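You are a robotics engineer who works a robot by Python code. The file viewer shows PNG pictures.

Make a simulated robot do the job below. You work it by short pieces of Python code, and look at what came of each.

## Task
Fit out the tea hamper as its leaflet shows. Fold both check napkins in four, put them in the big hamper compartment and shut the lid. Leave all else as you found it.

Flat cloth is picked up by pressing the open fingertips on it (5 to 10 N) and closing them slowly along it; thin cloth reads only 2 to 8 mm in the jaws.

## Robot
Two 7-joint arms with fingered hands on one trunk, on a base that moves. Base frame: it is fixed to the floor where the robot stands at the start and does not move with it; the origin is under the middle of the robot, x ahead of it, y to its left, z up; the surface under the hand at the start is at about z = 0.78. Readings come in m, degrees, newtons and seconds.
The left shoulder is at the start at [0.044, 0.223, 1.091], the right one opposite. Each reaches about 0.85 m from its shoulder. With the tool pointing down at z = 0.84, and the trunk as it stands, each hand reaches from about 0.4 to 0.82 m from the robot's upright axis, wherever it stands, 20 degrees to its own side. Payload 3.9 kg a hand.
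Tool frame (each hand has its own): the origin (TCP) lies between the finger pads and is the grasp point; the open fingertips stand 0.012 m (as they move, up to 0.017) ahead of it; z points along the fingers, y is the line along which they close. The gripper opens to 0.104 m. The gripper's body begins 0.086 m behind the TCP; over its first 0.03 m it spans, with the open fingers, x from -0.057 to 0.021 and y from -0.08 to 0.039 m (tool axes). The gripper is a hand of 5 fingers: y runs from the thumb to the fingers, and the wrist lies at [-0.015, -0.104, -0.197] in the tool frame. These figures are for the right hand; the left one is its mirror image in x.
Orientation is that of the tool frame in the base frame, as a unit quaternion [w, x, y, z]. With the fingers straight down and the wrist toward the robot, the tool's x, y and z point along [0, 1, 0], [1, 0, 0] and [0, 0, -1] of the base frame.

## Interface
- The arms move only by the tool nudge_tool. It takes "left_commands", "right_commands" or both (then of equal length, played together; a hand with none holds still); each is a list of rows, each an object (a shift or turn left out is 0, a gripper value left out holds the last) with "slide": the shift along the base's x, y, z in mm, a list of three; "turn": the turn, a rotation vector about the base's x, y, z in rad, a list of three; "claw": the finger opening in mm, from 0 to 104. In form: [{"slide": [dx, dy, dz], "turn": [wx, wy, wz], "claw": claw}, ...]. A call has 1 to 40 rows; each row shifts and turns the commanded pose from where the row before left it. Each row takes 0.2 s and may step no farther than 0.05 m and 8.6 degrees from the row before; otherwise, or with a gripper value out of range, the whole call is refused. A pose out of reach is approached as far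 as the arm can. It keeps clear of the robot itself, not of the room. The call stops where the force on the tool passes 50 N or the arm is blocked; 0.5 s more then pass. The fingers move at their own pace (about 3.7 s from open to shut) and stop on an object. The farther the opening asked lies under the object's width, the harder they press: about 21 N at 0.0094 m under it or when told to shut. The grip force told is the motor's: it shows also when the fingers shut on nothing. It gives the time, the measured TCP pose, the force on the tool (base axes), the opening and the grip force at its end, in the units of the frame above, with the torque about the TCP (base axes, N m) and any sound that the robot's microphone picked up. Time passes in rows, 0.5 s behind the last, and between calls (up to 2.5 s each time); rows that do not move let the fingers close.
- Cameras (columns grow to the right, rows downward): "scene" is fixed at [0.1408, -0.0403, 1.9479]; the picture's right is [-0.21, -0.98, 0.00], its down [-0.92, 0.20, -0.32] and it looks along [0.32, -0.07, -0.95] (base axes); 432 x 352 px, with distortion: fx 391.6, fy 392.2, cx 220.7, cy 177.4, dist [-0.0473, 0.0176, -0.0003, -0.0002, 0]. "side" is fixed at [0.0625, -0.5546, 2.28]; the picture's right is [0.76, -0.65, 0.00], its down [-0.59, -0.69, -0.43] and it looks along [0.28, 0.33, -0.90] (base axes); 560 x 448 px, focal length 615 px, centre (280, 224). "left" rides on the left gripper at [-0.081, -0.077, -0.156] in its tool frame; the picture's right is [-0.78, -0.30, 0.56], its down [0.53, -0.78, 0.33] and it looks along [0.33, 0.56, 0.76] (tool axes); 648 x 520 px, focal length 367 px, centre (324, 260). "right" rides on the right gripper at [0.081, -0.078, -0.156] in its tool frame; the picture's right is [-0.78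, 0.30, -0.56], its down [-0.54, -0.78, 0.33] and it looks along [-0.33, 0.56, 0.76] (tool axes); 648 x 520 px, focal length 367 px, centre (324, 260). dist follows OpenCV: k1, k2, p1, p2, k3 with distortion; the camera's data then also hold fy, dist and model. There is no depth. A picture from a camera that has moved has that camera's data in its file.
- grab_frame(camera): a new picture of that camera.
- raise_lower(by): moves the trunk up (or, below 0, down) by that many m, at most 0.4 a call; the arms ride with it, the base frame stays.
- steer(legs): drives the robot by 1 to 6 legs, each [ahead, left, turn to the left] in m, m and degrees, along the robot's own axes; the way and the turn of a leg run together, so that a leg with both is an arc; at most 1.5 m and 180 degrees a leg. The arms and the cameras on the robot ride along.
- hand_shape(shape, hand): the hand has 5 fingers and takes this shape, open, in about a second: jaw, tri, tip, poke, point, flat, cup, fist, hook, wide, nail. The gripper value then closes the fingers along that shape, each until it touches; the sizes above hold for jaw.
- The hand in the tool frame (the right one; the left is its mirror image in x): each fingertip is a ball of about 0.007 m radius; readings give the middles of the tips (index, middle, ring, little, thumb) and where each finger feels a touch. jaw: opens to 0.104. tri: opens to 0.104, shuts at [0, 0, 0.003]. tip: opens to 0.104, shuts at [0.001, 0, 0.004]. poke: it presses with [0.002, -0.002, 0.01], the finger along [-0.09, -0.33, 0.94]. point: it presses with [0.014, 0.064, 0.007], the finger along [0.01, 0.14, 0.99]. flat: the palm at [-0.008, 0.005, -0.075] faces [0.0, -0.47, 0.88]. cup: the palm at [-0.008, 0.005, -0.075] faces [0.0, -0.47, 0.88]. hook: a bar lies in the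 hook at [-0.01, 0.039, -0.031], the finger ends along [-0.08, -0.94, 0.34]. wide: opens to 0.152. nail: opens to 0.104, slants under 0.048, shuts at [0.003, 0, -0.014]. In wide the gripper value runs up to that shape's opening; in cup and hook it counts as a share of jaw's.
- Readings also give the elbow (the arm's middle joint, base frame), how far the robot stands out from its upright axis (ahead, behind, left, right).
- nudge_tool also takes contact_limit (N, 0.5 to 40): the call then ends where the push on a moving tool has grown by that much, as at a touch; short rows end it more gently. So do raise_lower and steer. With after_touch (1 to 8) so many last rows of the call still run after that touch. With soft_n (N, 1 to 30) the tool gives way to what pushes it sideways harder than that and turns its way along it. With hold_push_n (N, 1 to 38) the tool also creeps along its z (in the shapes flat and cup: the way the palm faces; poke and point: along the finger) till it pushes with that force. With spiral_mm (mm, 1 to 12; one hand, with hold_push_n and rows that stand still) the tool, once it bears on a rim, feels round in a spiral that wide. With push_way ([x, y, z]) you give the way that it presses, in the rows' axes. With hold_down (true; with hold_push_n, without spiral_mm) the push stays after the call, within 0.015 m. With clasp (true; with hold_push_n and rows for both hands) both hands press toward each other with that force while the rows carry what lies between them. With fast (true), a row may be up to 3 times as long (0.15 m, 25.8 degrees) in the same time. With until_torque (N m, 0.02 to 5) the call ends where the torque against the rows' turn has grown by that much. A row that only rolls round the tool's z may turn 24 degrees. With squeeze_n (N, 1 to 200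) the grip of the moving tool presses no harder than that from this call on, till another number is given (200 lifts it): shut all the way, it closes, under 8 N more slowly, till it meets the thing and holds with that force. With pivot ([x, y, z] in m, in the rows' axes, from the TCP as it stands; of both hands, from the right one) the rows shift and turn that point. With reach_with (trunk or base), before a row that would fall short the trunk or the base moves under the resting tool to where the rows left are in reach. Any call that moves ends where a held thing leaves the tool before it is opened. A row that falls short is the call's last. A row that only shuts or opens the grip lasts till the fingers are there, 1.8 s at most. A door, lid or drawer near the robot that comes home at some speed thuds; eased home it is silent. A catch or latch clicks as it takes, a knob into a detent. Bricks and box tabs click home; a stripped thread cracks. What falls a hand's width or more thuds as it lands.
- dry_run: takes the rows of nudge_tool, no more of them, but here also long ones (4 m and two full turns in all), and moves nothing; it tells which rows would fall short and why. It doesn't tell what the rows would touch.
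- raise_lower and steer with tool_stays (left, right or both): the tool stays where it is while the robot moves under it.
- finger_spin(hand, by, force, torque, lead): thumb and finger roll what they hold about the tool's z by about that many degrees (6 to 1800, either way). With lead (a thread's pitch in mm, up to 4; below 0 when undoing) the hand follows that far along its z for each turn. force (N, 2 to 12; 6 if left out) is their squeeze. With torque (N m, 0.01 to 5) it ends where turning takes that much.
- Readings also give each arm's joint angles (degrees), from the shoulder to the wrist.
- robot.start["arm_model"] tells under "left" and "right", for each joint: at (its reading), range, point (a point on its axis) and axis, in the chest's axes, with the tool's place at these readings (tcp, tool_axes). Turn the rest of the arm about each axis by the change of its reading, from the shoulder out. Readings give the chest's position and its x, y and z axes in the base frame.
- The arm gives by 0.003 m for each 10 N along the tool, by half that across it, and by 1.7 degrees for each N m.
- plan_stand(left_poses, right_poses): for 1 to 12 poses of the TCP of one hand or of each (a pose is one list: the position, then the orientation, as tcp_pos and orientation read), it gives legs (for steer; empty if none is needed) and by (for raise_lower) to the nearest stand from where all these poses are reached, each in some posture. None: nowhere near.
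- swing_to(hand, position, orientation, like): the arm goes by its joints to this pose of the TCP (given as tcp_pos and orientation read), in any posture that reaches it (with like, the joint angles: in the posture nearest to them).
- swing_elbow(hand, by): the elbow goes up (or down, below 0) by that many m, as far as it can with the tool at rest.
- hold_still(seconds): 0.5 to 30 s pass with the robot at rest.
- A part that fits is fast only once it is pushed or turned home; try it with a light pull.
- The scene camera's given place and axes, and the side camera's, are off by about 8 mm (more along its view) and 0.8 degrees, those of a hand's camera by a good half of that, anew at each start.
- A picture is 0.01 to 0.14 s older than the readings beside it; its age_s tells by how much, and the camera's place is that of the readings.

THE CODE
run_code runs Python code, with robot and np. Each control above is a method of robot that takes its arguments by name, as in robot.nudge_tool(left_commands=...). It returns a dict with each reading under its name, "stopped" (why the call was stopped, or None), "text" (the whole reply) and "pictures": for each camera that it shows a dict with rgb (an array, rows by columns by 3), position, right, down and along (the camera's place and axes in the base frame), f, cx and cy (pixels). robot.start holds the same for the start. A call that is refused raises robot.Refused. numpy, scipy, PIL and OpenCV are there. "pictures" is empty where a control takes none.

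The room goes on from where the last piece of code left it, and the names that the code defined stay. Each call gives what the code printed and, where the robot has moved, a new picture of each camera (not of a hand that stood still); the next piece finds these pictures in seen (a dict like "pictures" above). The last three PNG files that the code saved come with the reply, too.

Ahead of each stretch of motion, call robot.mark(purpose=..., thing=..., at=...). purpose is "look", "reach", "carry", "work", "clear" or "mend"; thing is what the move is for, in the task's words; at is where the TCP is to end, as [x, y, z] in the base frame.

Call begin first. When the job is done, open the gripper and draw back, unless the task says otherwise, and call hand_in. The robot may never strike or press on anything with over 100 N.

Request:
begin()

```text
The code runs in /workdir/runs/start0.
clock: 0.0
left_tcp_pos: [0.486, 0.0582, 1.0145]
left_orientation: [-0.001, 0.708, 0.706, 0.0]
left_wrist_force: [0.0, 0.0, 0.0]
left_moment: [0.0, 0.0, 0.0]
left_width: 0.1037
left_grasp_force: 0.1
left_shape: jaw
left_fingertips: [[-0.0054, 0.058, 0.003], [0.0109, 0.0584, 0.0038], [0.0278, 0.0601, -0.0004], [0.0424, 0.0565, -0.0189], [-0.0001, -0.0599, 0.0017]]
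left_joint angles: [105.5, 29.0, -77.0, 111.5, 66.6, -97.4, 78.1]
left_elbow: [0.335, 0.365, 1.14]
right_tcp_pos: [0.4413, -0.2893, 1.0015]
right_orientation: [-0.002, 0.708, 0.707, 0.001]
right_wrist_force: [0.0, 0.0, 0.0]
right_moment: [0.0, 0.0, 0.0]
right_width: 0.1037
right_grasp_force: 0.0
right_shape: jaw
right_fingertips: [[0.0063, 0.0579, 0.0031], [-0.0105, 0.0587, 0.0042], [-0.0278, 0.0588, 0.0004], [-0.0436, 0.0573, -0.019], [0.0007, -0.0592, 0.0016]]
right_joint angles: [-6.9, 124.7, 20.8, 126.1, 88.2, -49.7, 58.2]
right_elbow: [0.107, -0.489, 1.273]
trunk travel left (down, up): [-0.211, 0.18]
robot x, y, heading: [-0.0006, -0.0012, -0.1]
stands out: [0.56, 0.41, 0.43, 0.57]
chest position: [0.0052, -0.0011, 1.0949]
chest axes: [[0.993, 0.0001, -0.1179], [0.0, 1.0, 0.001], [0.1179, -0.001, 0.993]]
at 0 s; pictures: scene, right, left, side
```

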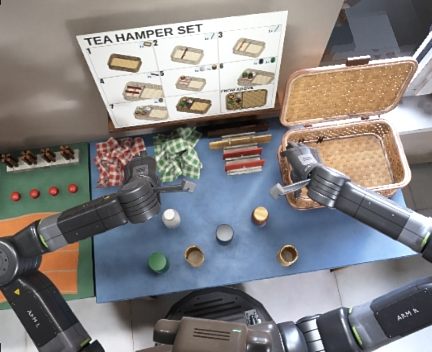

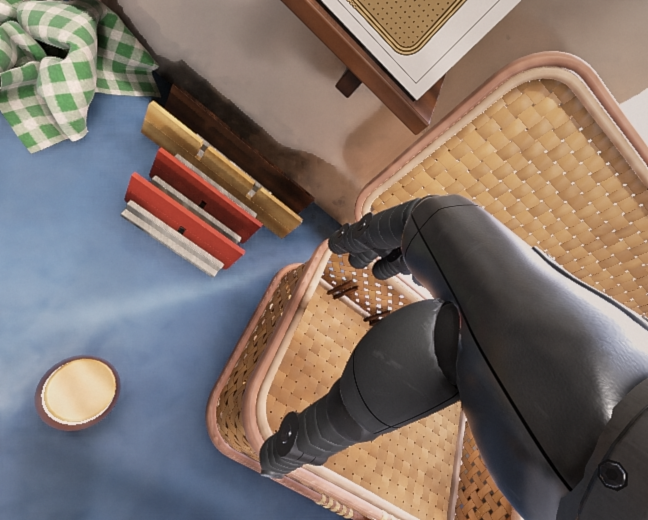

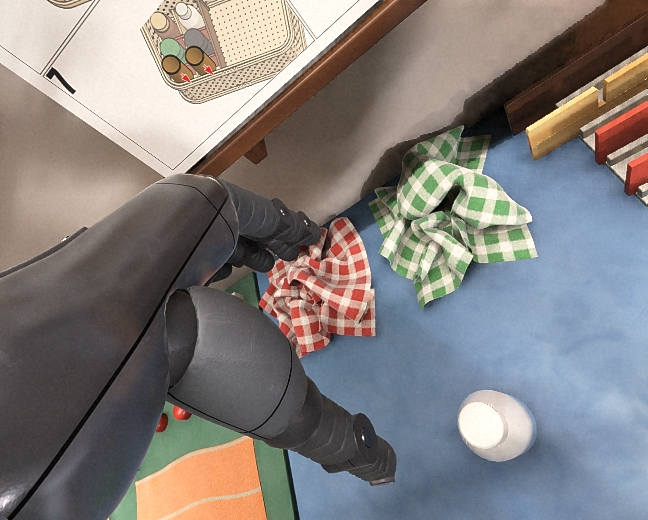

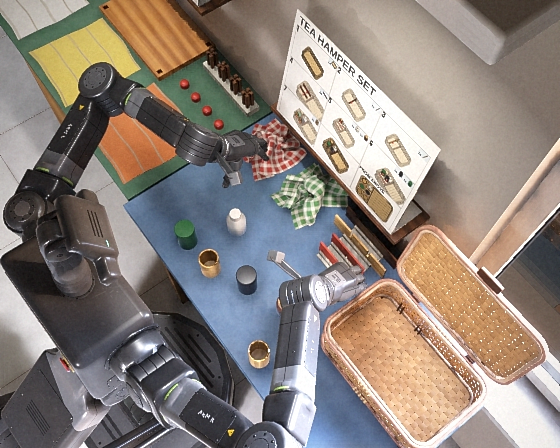

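```python
from PIL import Image
import cv2, os
print(robot.start.keys())
P=robot.start['pictures']
for k,v in P.items():
    print(k,{a:(b if a!='rgb' else b.shape) for a,b in v.items()})
print(robot.start['arm_model'])
def save(name,img,box=None,s=1):
    im=Image.fromarray(img)
    if box: im=im.crop(box)
    im=im.resize((int(im.width*s),int(im.height*s)),Image.LANCZOS)
    im.save(name)
save('a.png',P['scene']['rgb'],(70,0,300,140),6)
save('b.png',P['side']['rgb'],(260,0,450,250),5)
save('c.png',P['scene']['rgb'],None,3)
```

```text
dict_keys(['stopped', 'text', 'clock', 'left_tcp_pos', 'left_orientation', 'left_wrist_force', 'left_moment', 'left_width', 'left_grasp_force', 'left_shape', 'left_fingertips', 'left_joint angles', 'left_elbow', 'right_tcp_pos', 'right_orientation', 'right_wrist_force', 'right_moment', 'right_width', 'right_grasp_force', 'right_shape', 'right_fingertips', 'right_joint angles', 'right_elbow', 'trunk travel left (down, up)', 'robot x, y, heading', 'stands out', 'chest position', 'chest axes', 'pictures', 'arm_model'])
scene {'position': array([ 0.1408, -0.0403,  1.9479]), 'right': array([-0.2129, -0.9771,  0.    ]), 'down': array([-0.9249,  0.2015, -0.3225]), 'along': array([ 0.3151, -0.0686, -0.9466]), 'f': 391.6, 'cx': 220.7, 'cy': 177.4, 'fy': 392.2, 'dist': array([-0.0473,  0.0176, -0.0003, -0.0002,  0.    ]), 'model': 'radial', 'age_s': 0.13, 'rgb': (352, 432, 3)}
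right {'position': array([ 0.364 , -0.2085,  1.1577]), 'right': array([ 0.2977, -0.7784,  0.5527]), 'down': array([-0.7782, -0.5333, -0.3319]), 'along': array([ 0.5531, -0.3313, -0.7644]), 'f': 366.8, 'cx': 324.0, 'cy': 260.0, 'age_s': 0.134, 'rgb': (520, 648, 3)}
left {'position': array([ 0.4091, -0.0239,  1.1694]), 'right': array([-0.2986, -0.7745, -0.5576]), 'down': array([-0.7783,  0.5358, -0.3275]), 'along': array([ 0.5524,  0.3362, -0.7628]), 'f': 366.8, 'cx': 324.0, 'cy': 260.0, 'age_s': 0.123, 'rgb': (520, 648, 3)}
side {'position': array([ 0.0625, -0.5546,  2.28  ]), 'right': array([ 0.7592, -0.6508,  0.    ]), 'down': array([-0.5874, -0.6852, -0.4306]), 'along': array([ 0.2802,  0.3269, -0.9025]), 'f': 615.4, 'cx': 280.0, 'cy': 224.0, 'age_s': 0.119, 'rgb': (448, 560, 3)}
{'left': {'at': [105.48, 29.01, -77.04, 111.51, 66.64, -97.36, 78.07], 'range': [[-66.0, 170.0], [-23.0, 147.0], [-147.0, 147.0], [2.0, 144.0], [-164.0, 164.0], [-115.0, 115.0], [-172.0, 172.0]], 'point': [[0.0386, 0.1546, 0.0004], [0.0387, 0.2241, 0.0003], [0.1215, 0.2718, 0.0233], [0.3226, 0.366, 0.0838], [0.3468, 0.2749, 0.1133], [0.3589, 0.0753, 0.1614], [0.3969, 0.0753, 0.1217]], 'axis': [[-0.0001, -1.0, 0.001], [-0.2681, 0.001, 0.9634], [-0.8426, -0.485, -0.234], [0.366, -0.1971, -0.9095], [-0.0586, 0.9705, -0.2339], [-0.7075, -0.2056, -0.6761], [-0.691, 0.0006, 0.7229]], 'slides': [False, False, False, False, False, False, False], 'tcp': [0.4856, 0.0602, -0.0223], 'tool_axes': [[0.0012, 1.0, 0.0004], [0.9932, -0.0012, 0.1168], [0.1168, 0.0002, -0.9932]]}, 'right': {'at': [-6.89, 124.65, 20.79, 126.08, 88.2, -49.67, 58.21], 'range': [[-66.0, 170.0], [-23.0, 147.0], [-147.0, 147.0], [2.0, 144.0], [-164.0, 164.0], [-115.0, 115.0], [-172.0, 172.0]], 'point': [[0.0386, -0.1525, 0.0007], [0.0386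, -0.222, 0.0007], [0.0452, -0.3028, 0.0563], [0.0799, -0.4872, 0.1895], [0.1638, -0.4355, 0.1825], [0.3157, -0.3024, 0.1437], [0.3538, -0.3024, 0.104]], 'axis': [[-0.0001, -1.0, 0.001], [-0.9929, 0.0002, 0.1187], [0.0674, -0.8221, 0.5654], [-0.2611, 0.5324, 0.8052], [0.7385, 0.6473, -0.1886], [0.6131, -0.5285, 0.5872], [0.6918, 0.0003, -0.7221]], 'slides': [False, False, False, False, False, False, False], 'tcp': [0.4427, -0.2873, -0.0398], 'tool_axes': [[0.0012, 1.0, 0.0015], [0.993, -0.0014, 0.1179], [0.1179, 0.0014, -0.993]]}}
at 0 s; pictures: a.png, b.png, c.png
```

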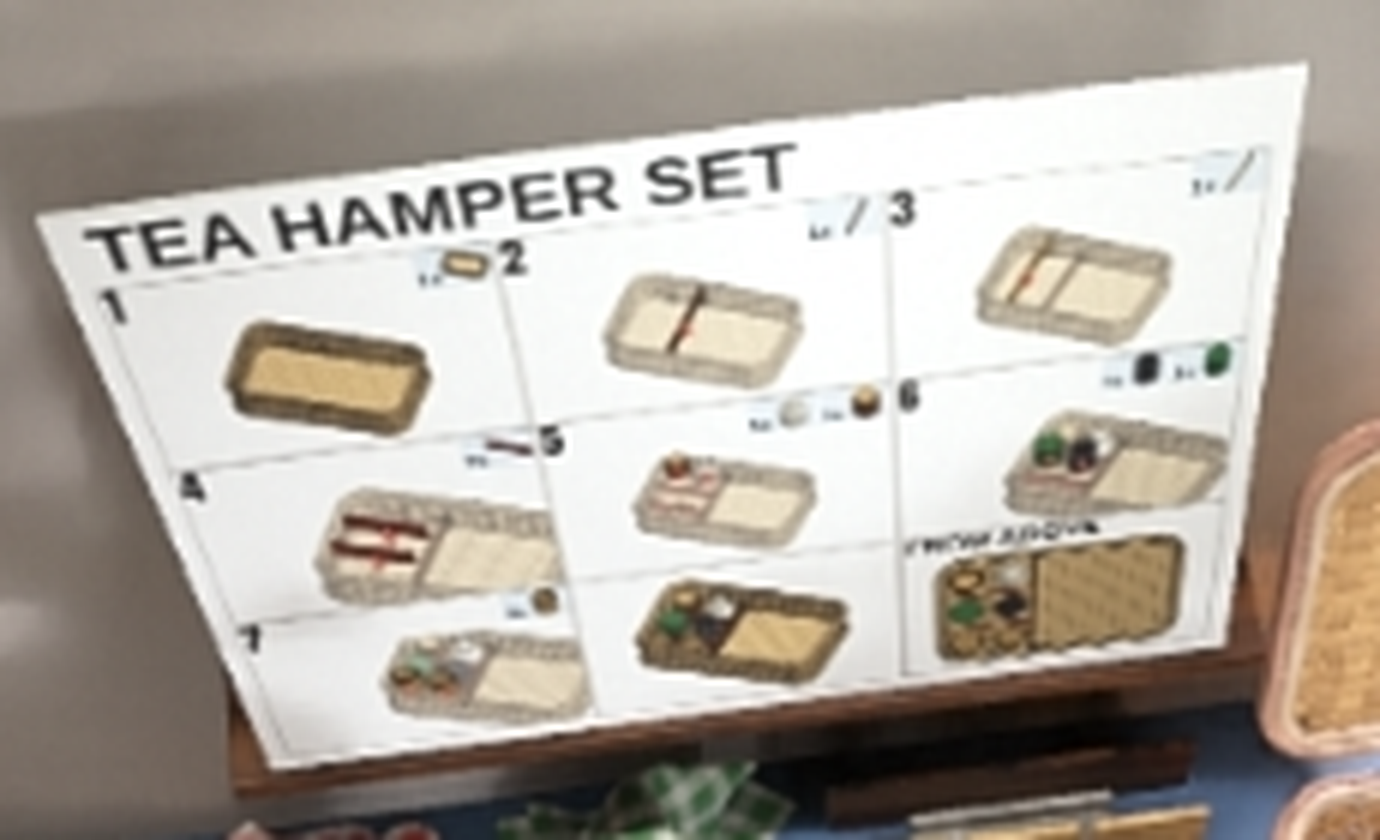

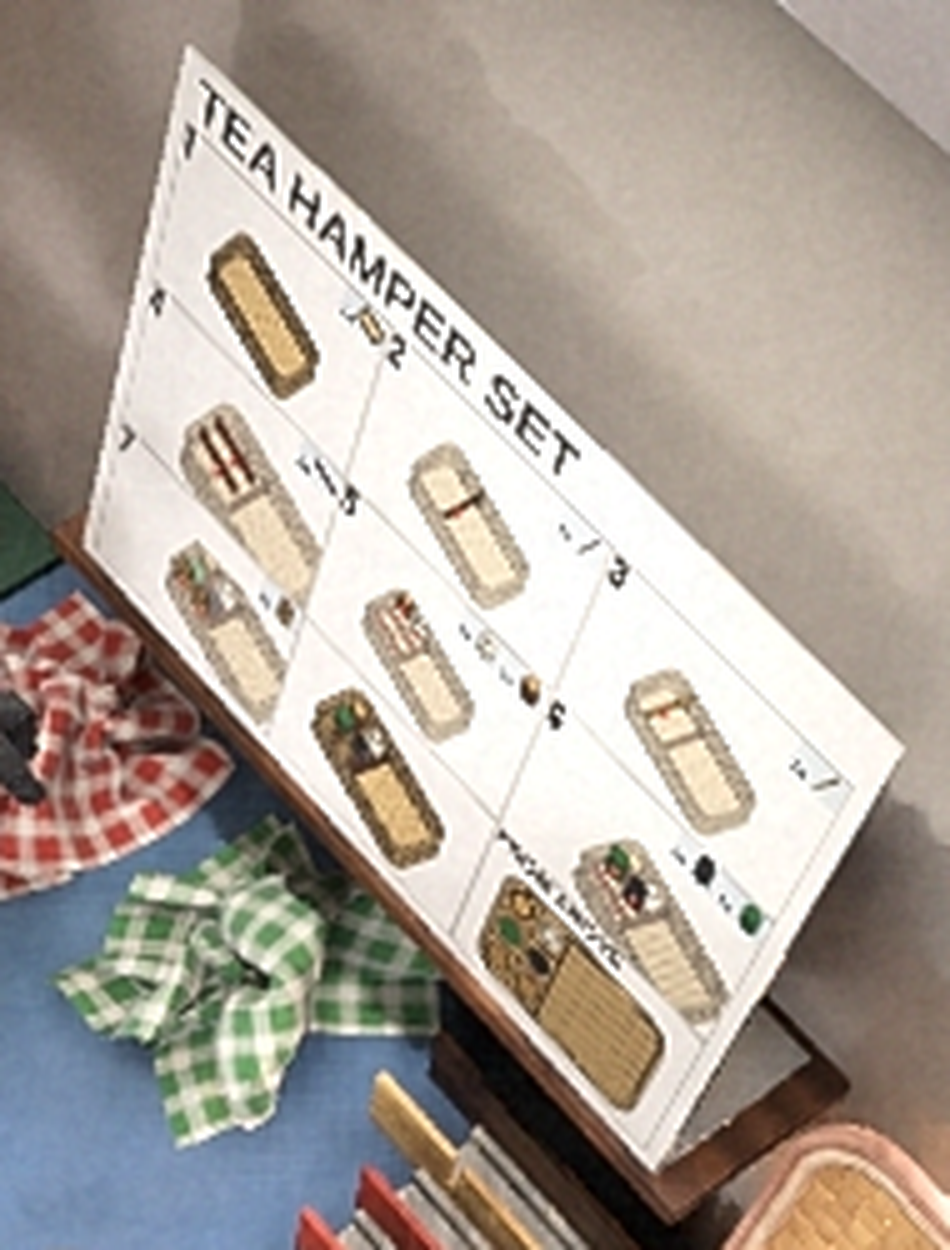

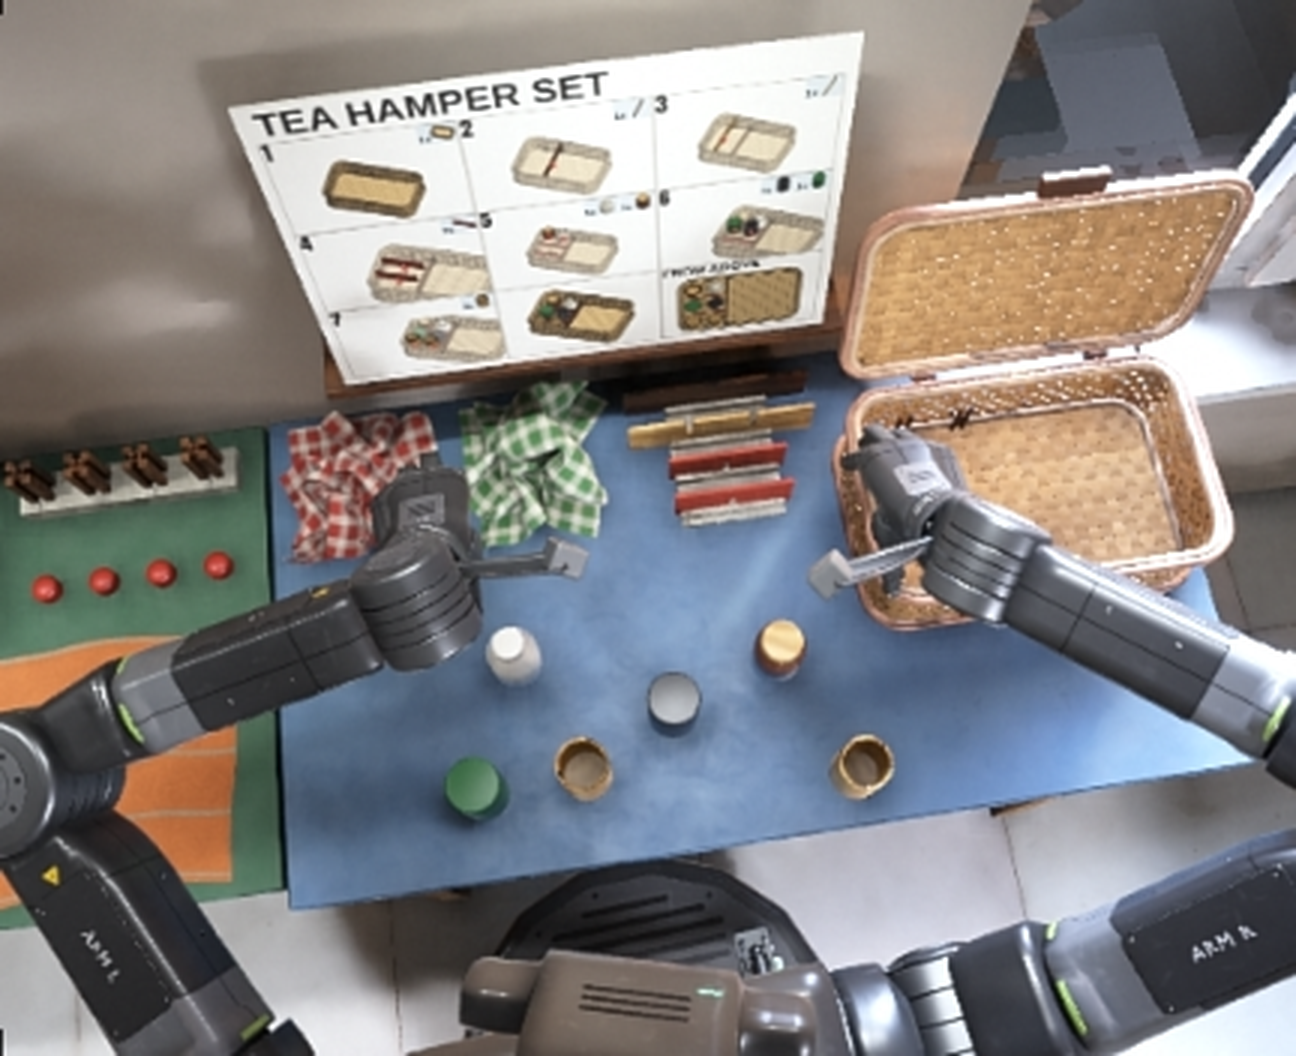

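```python
save('a.png',P['right']['rgb'],(90,50,420,360),4)
save('b.png',P['left']['rgb'],(0,0,400,200),3.5)
save('c.png',P['side']['rgb'],(300,190,560,448),5)
```

```text
at 0 s; pictures: a.png, b.png, c.png
```

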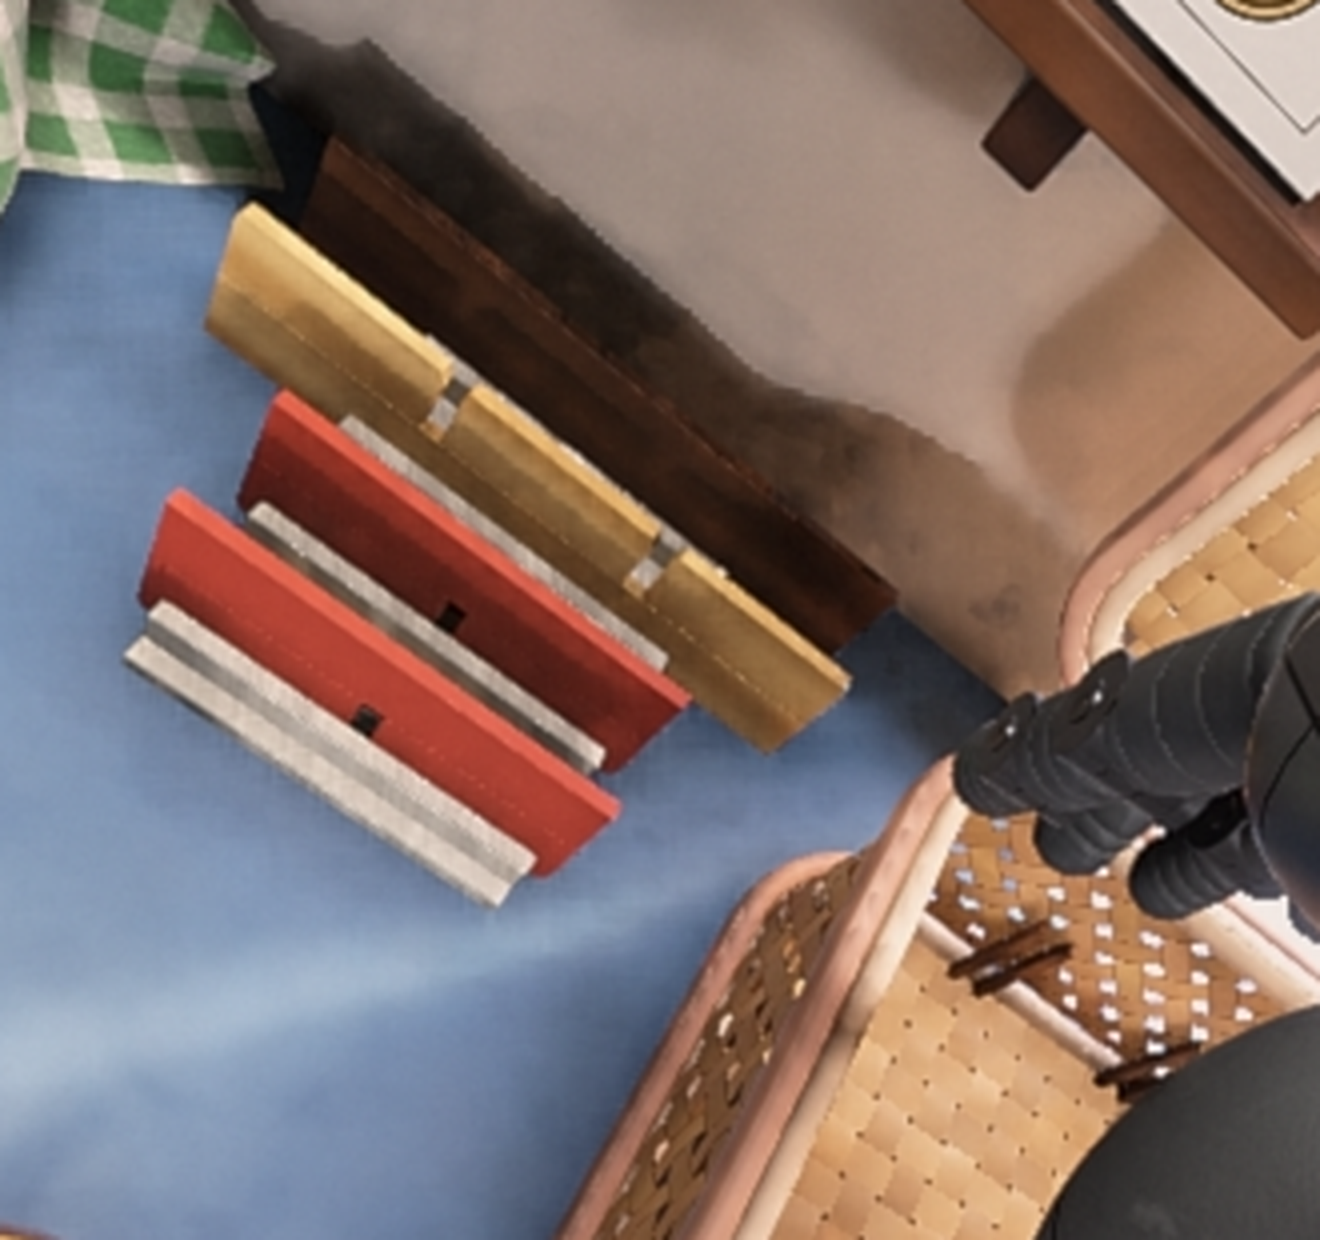

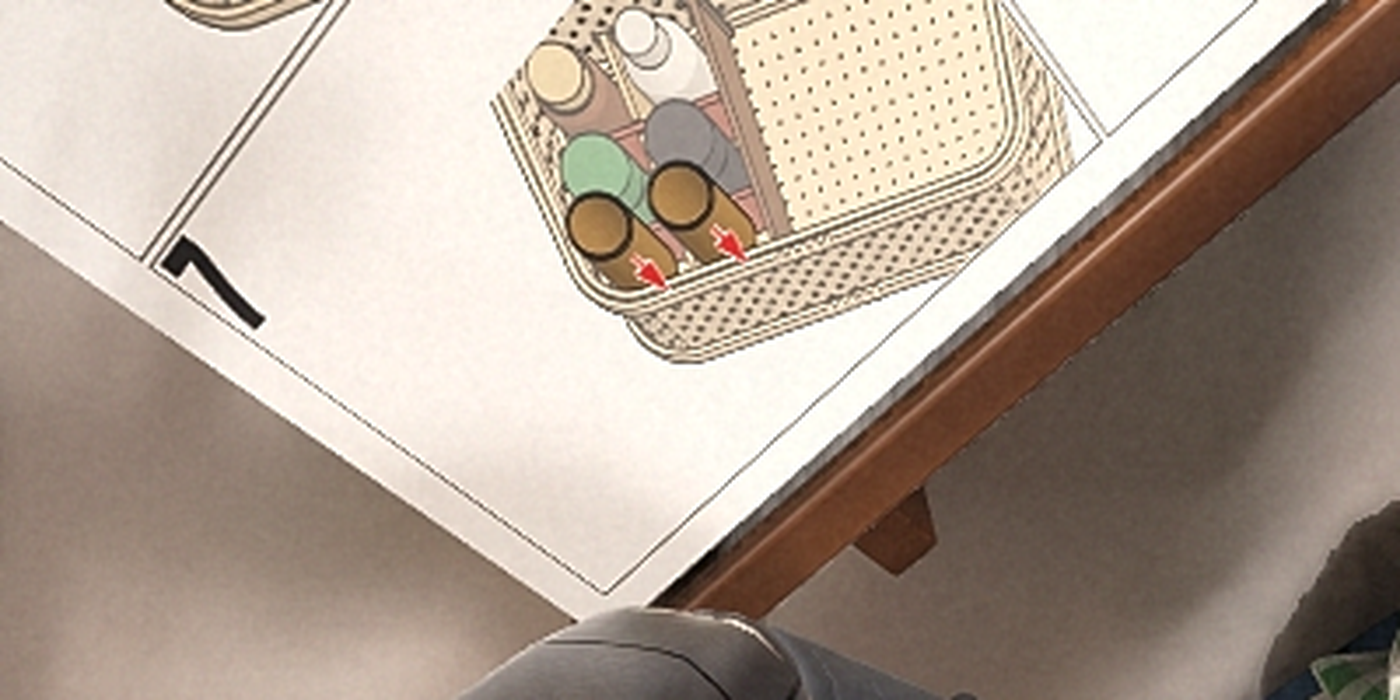

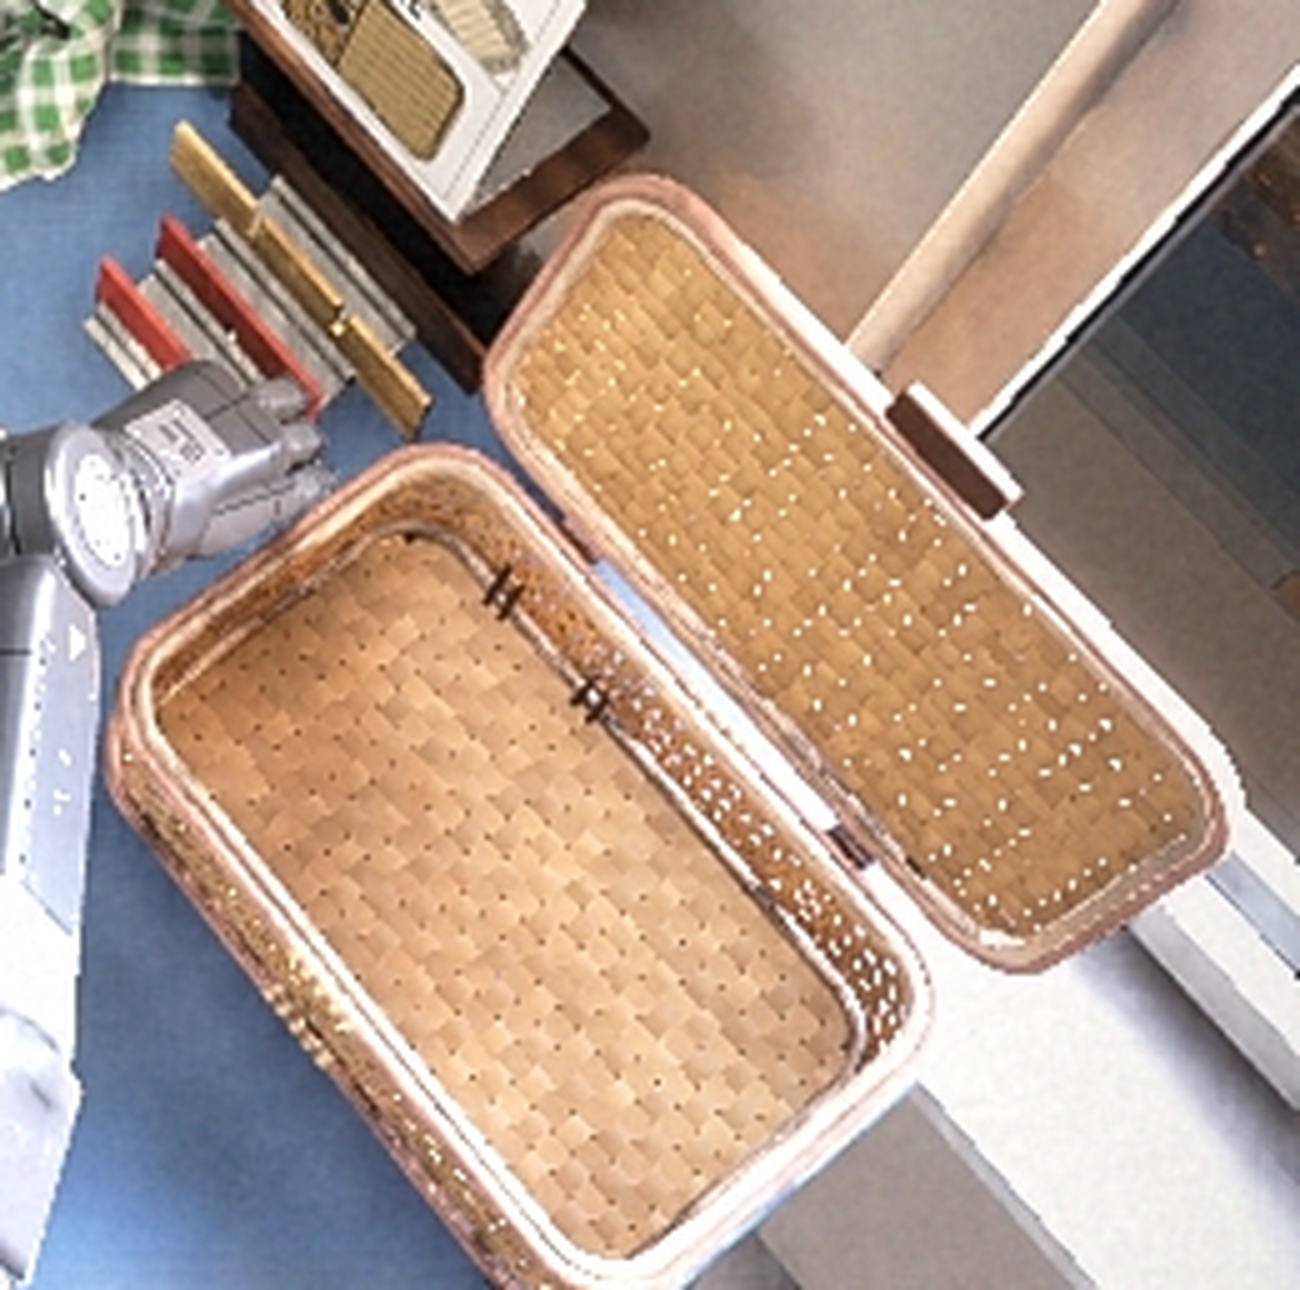

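```python
from scipy.spatial.transform import Rotation as Rot
from scipy.optimize import least_squares
from PIL import ImageDraw
np.set_printoptions(precision=4,suppress=True,linewidth=160)
def camR(c):
    R=np.array([c['right'],c['down'],c['along']],float)
    U,S,Vt=np.linalg.svd(R); return U@Vt
def proj(c,X):
    X=np.atleast_2d(np.array(X,float))
    Xc=(X-np.array(c['position']))@camR(c).T
    x=Xc[:,0]/Xc[:,2]; y=Xc[:,1]/Xc[:,2]
    if c.get('dist') is not None:
        k1,k2,p1,p2,k3=c['dist']; r2=x*x+y*y
        rad=1+k1*r2+k2*r2*r2+k3*r2**3
        x,y=x*rad+2*p1*x*y+p2*(r2+2*x*x), y*rad+p1*(r2+2*y*y)+2*p2*x*y
    return np.stack([c['f']*x+c['cx'],c.get('fy',c['f'])*y+c['cy']],1)
def ray(c,uv):
    x=(uv[0]-c['cx'])/c['f']; y=(uv[1]-c['cy'])/c.get('fy',c['f'])
    if c.get('dist') is not None:
        k1,k2,p1,p2,k3=c['dist']; x0,y0=x,y
        for i in range(10):
            r2=x*x+y*y; rad=1+k1*r2+k2*r2*r2+k3*r2**3
            x,y=(x0-2*p1*x*y-p2*(r2+2*x*x))/rad,(y0-p1*(r2+2*y*y)-2*p2*x*y)/rad
    d=camR(c).T@np.array([x,y,1.]); return np.array(c['position'],float),d/np.linalg.norm(d)
def atz(c,uv,z):
    o,d=ray(c,uv); return o+d*(z-o[2])/d[2]
def tri(*obs):
    A=np.zeros((3,3));b=np.zeros(3)
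    for c,uv in obs:
        o,d=ray(c,uv); M=np.eye(3)-np.outer(d,d); A+=M;b+=M@o
    X=np.linalg.solve(A,b)
    return X,[np.round(proj(c,X)[0]-uv,1).tolist() for c,uv in obs]
def ortho(c,z,xr,yr,res=0.001,grid=0.05,img=None):
    xs=np.arange(xr[1],xr[0],-res); ys=np.arange(yr[1],yr[0],-res)
    Y,X=np.meshgrid(ys,xs)
    uv=proj(c,np.stack([X.ravel(),Y.ravel(),np.full(X.size,z)],1)).astype(np.float32)-0.5
    im=cv2.remap(c['rgb'] if img is None else img,uv[:,0].reshape(X.shape),uv[:,1].reshape(X.shape),cv2.INTER_CUBIC)
    im=Image.fromarray(im); d=ImageDraw.Draw(im,'RGBA')
    if grid:
        for x in np.arange(np.ceil(xr[0]/grid)*grid,xr[1],grid):
            r=(xr[1]-x)/res; d.line([(0,r),(im.width,r)],fill=(255,255,0,70)); d.text((2,r),'%.2f'%x,fill=(255,255,0,255))
        for y in np.arange(np.ceil(yr[0]/grid)*grid,yr[1],grid):
            r=(yr[1]-y)/res; d.line([(r,0),(r,im.height)],fill=(255,255,0,70)); d.text((r,2),'%.2f'%y,fill=(255,255,0,255))
    return im
def avg(cam,n=6):
    fr=[robot.grab_frame(camera=cam)['pictures'][cam] for i in range(n)]
    c=dict(fr[-1]); c['rgb']=np.mean([f['rgb'].astype(float) for f in fr],0).round().astype(np.uint8); return c
S0={k:avg(k) for k in ['scene','side','left','right']}
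ortho(S0['scene'],0.78,(0.15,0.85),(-0.8,0.5),0.001).save('a.png')
ortho(S0['side'],0.78,(0.15,0.85),(-0.8,0.5),0.001).save('b.png')
save('c.png',S0['side']['rgb'],None,2.5)
```

```text
at 0 s; pictures: a.png, b.png, c.png
```

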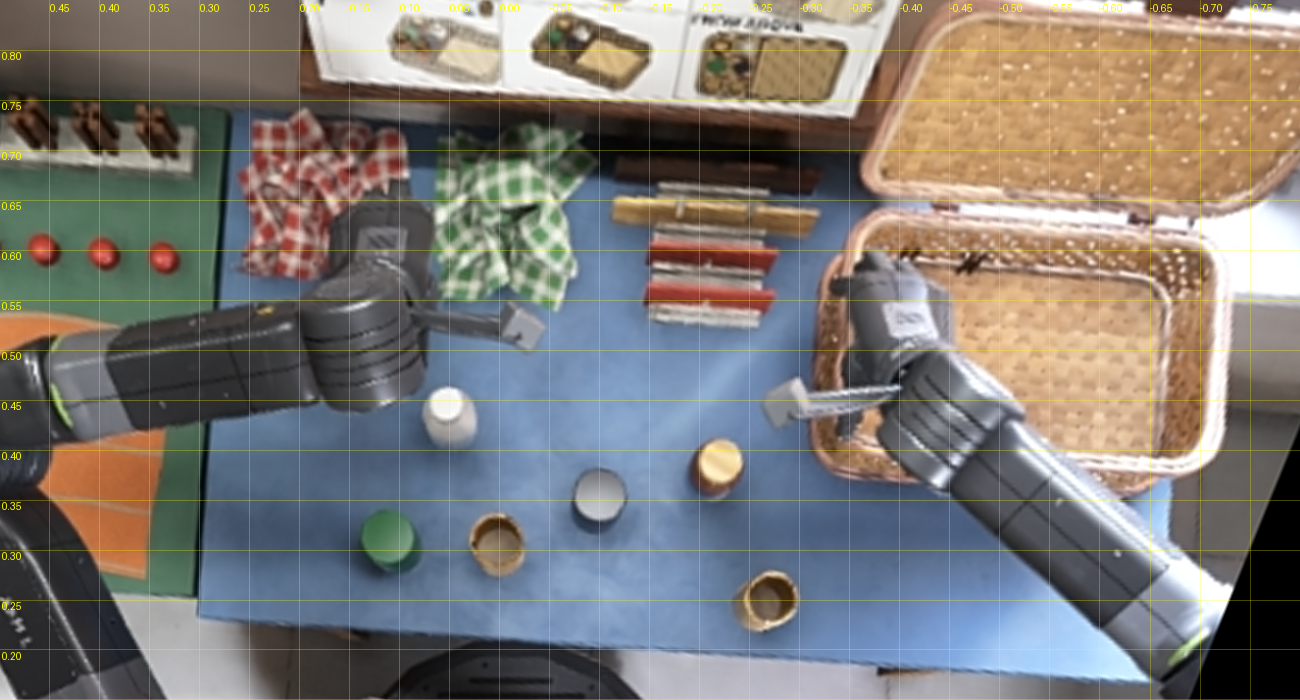

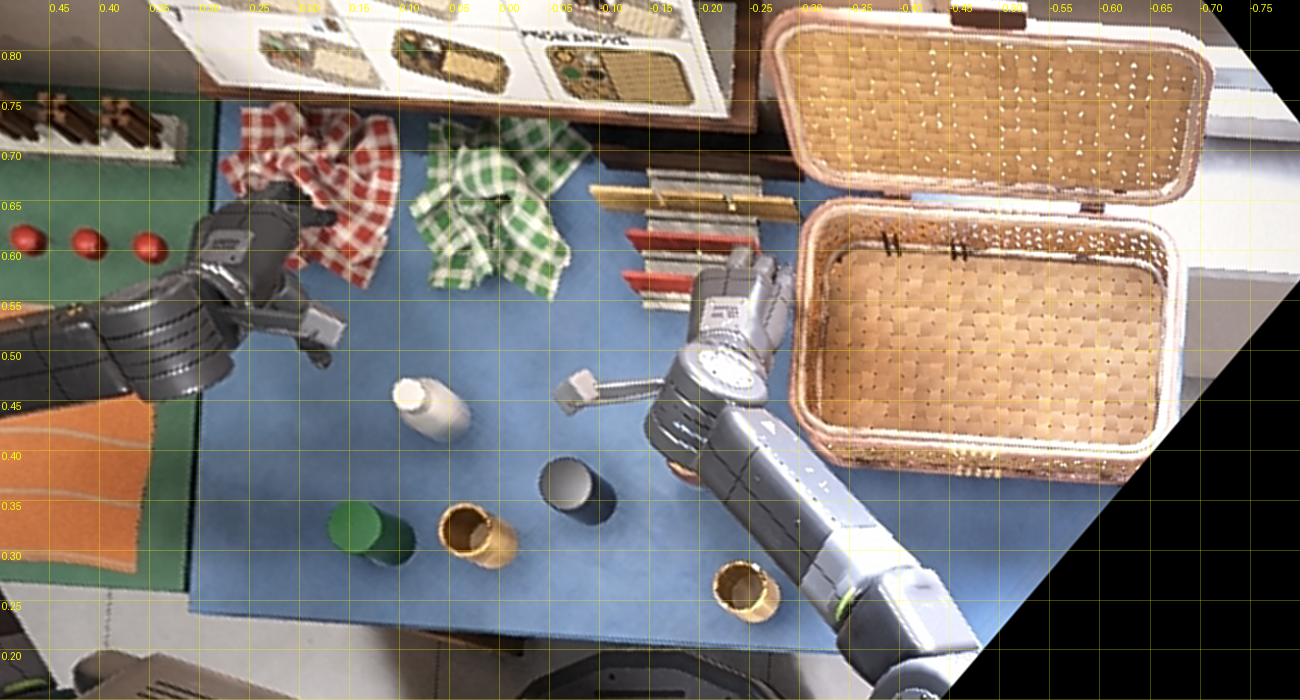

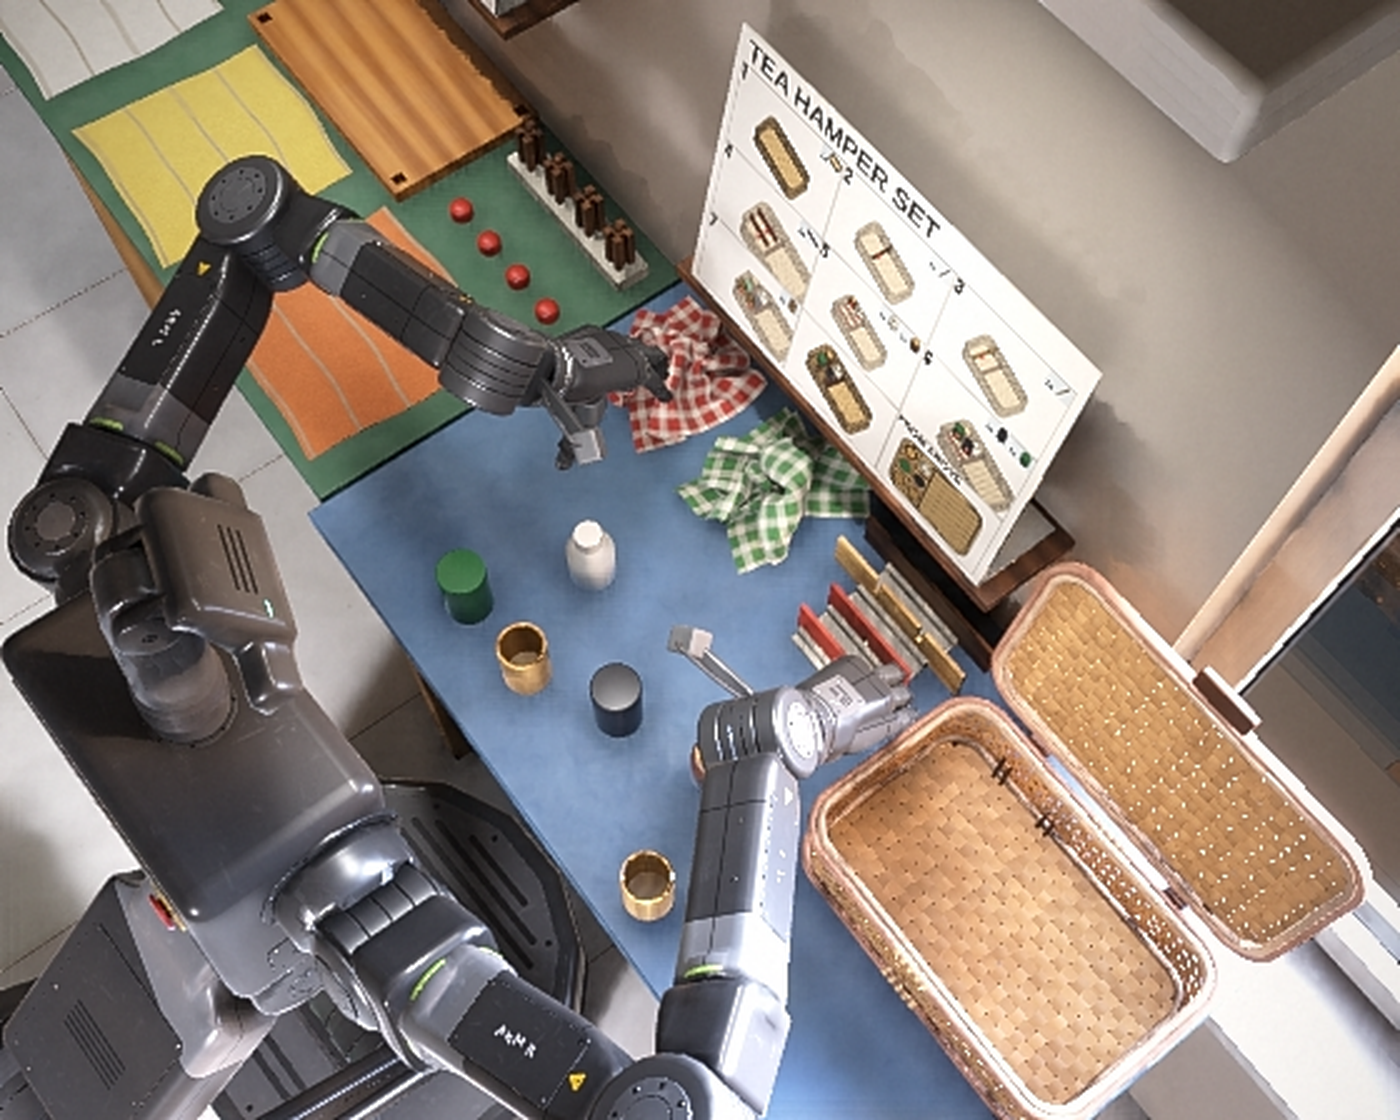

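```python
def zoom(c,box,s,step=10,gamma=1.0,pts=None,lines=None):
    img=c['rgb'] if isinstance(c,dict) else c
    if gamma!=1: img=(255*(img/255.)**gamma).astype(np.uint8)
    im=Image.fromarray(img).crop(box); im=im.resize((int(im.width*s),int(im.height*s)),Image.BICUBIC)
    d=ImageDraw.Draw(im,'RGBA')
    if step:
      for x in range(int(np.ceil(box[0]/step))*step,box[2],step):
        X=(x-box[0])*s; d.line([(X,0),(X,8)],fill=(255,255,0,255)); d.text((X+2,8),str(x),fill=(255,255,0,255))
        for y in range(int(np.ceil(box[1]/step))*step,box[3],step):
            Y=(y-box[1])*s; d.ellipse([X-1,Y-1,X+1,Y+1],fill=(0,255,255,200))
      for y in range(int(np.ceil(box[1]/step))*step,box[3],step):
        Y=(y-box[1])*s; d.line([(0,Y),(8,Y)],fill=(255,255,0,255)); d.text((9,Y-5),str(y),fill=(255,255,0,255))
    if pts is not None:
        for p in pts:
            X=(p[0]-box[0])*s;Y=(p[1]-box[1])*s; d.line([(X-5,Y),(X+5,Y)],fill=(255,0,255,255)); d.line([(X,Y-5),(X,Y+5)],fill=(255,0,255,255))
    if lines is not None:
        for L in lines:
            d.line([((p[0]-box[0])*s,(p[1]-box[1])*s) for p in L],fill=(0,255,0,220))
    return im
zoom(S0['scene'],(140,110,310,280),7,gamma=0.8).save('a.png')
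zoom(S0['side'],(260,160,420,320),8,gamma=0.8).save('b.png')
zoom(S0['right'],(0,60,400,440),3.3,step=20,gamma=0.7).save('c.png')
```

```text
at 0 s; pictures: a.png, b.png, c.png
```

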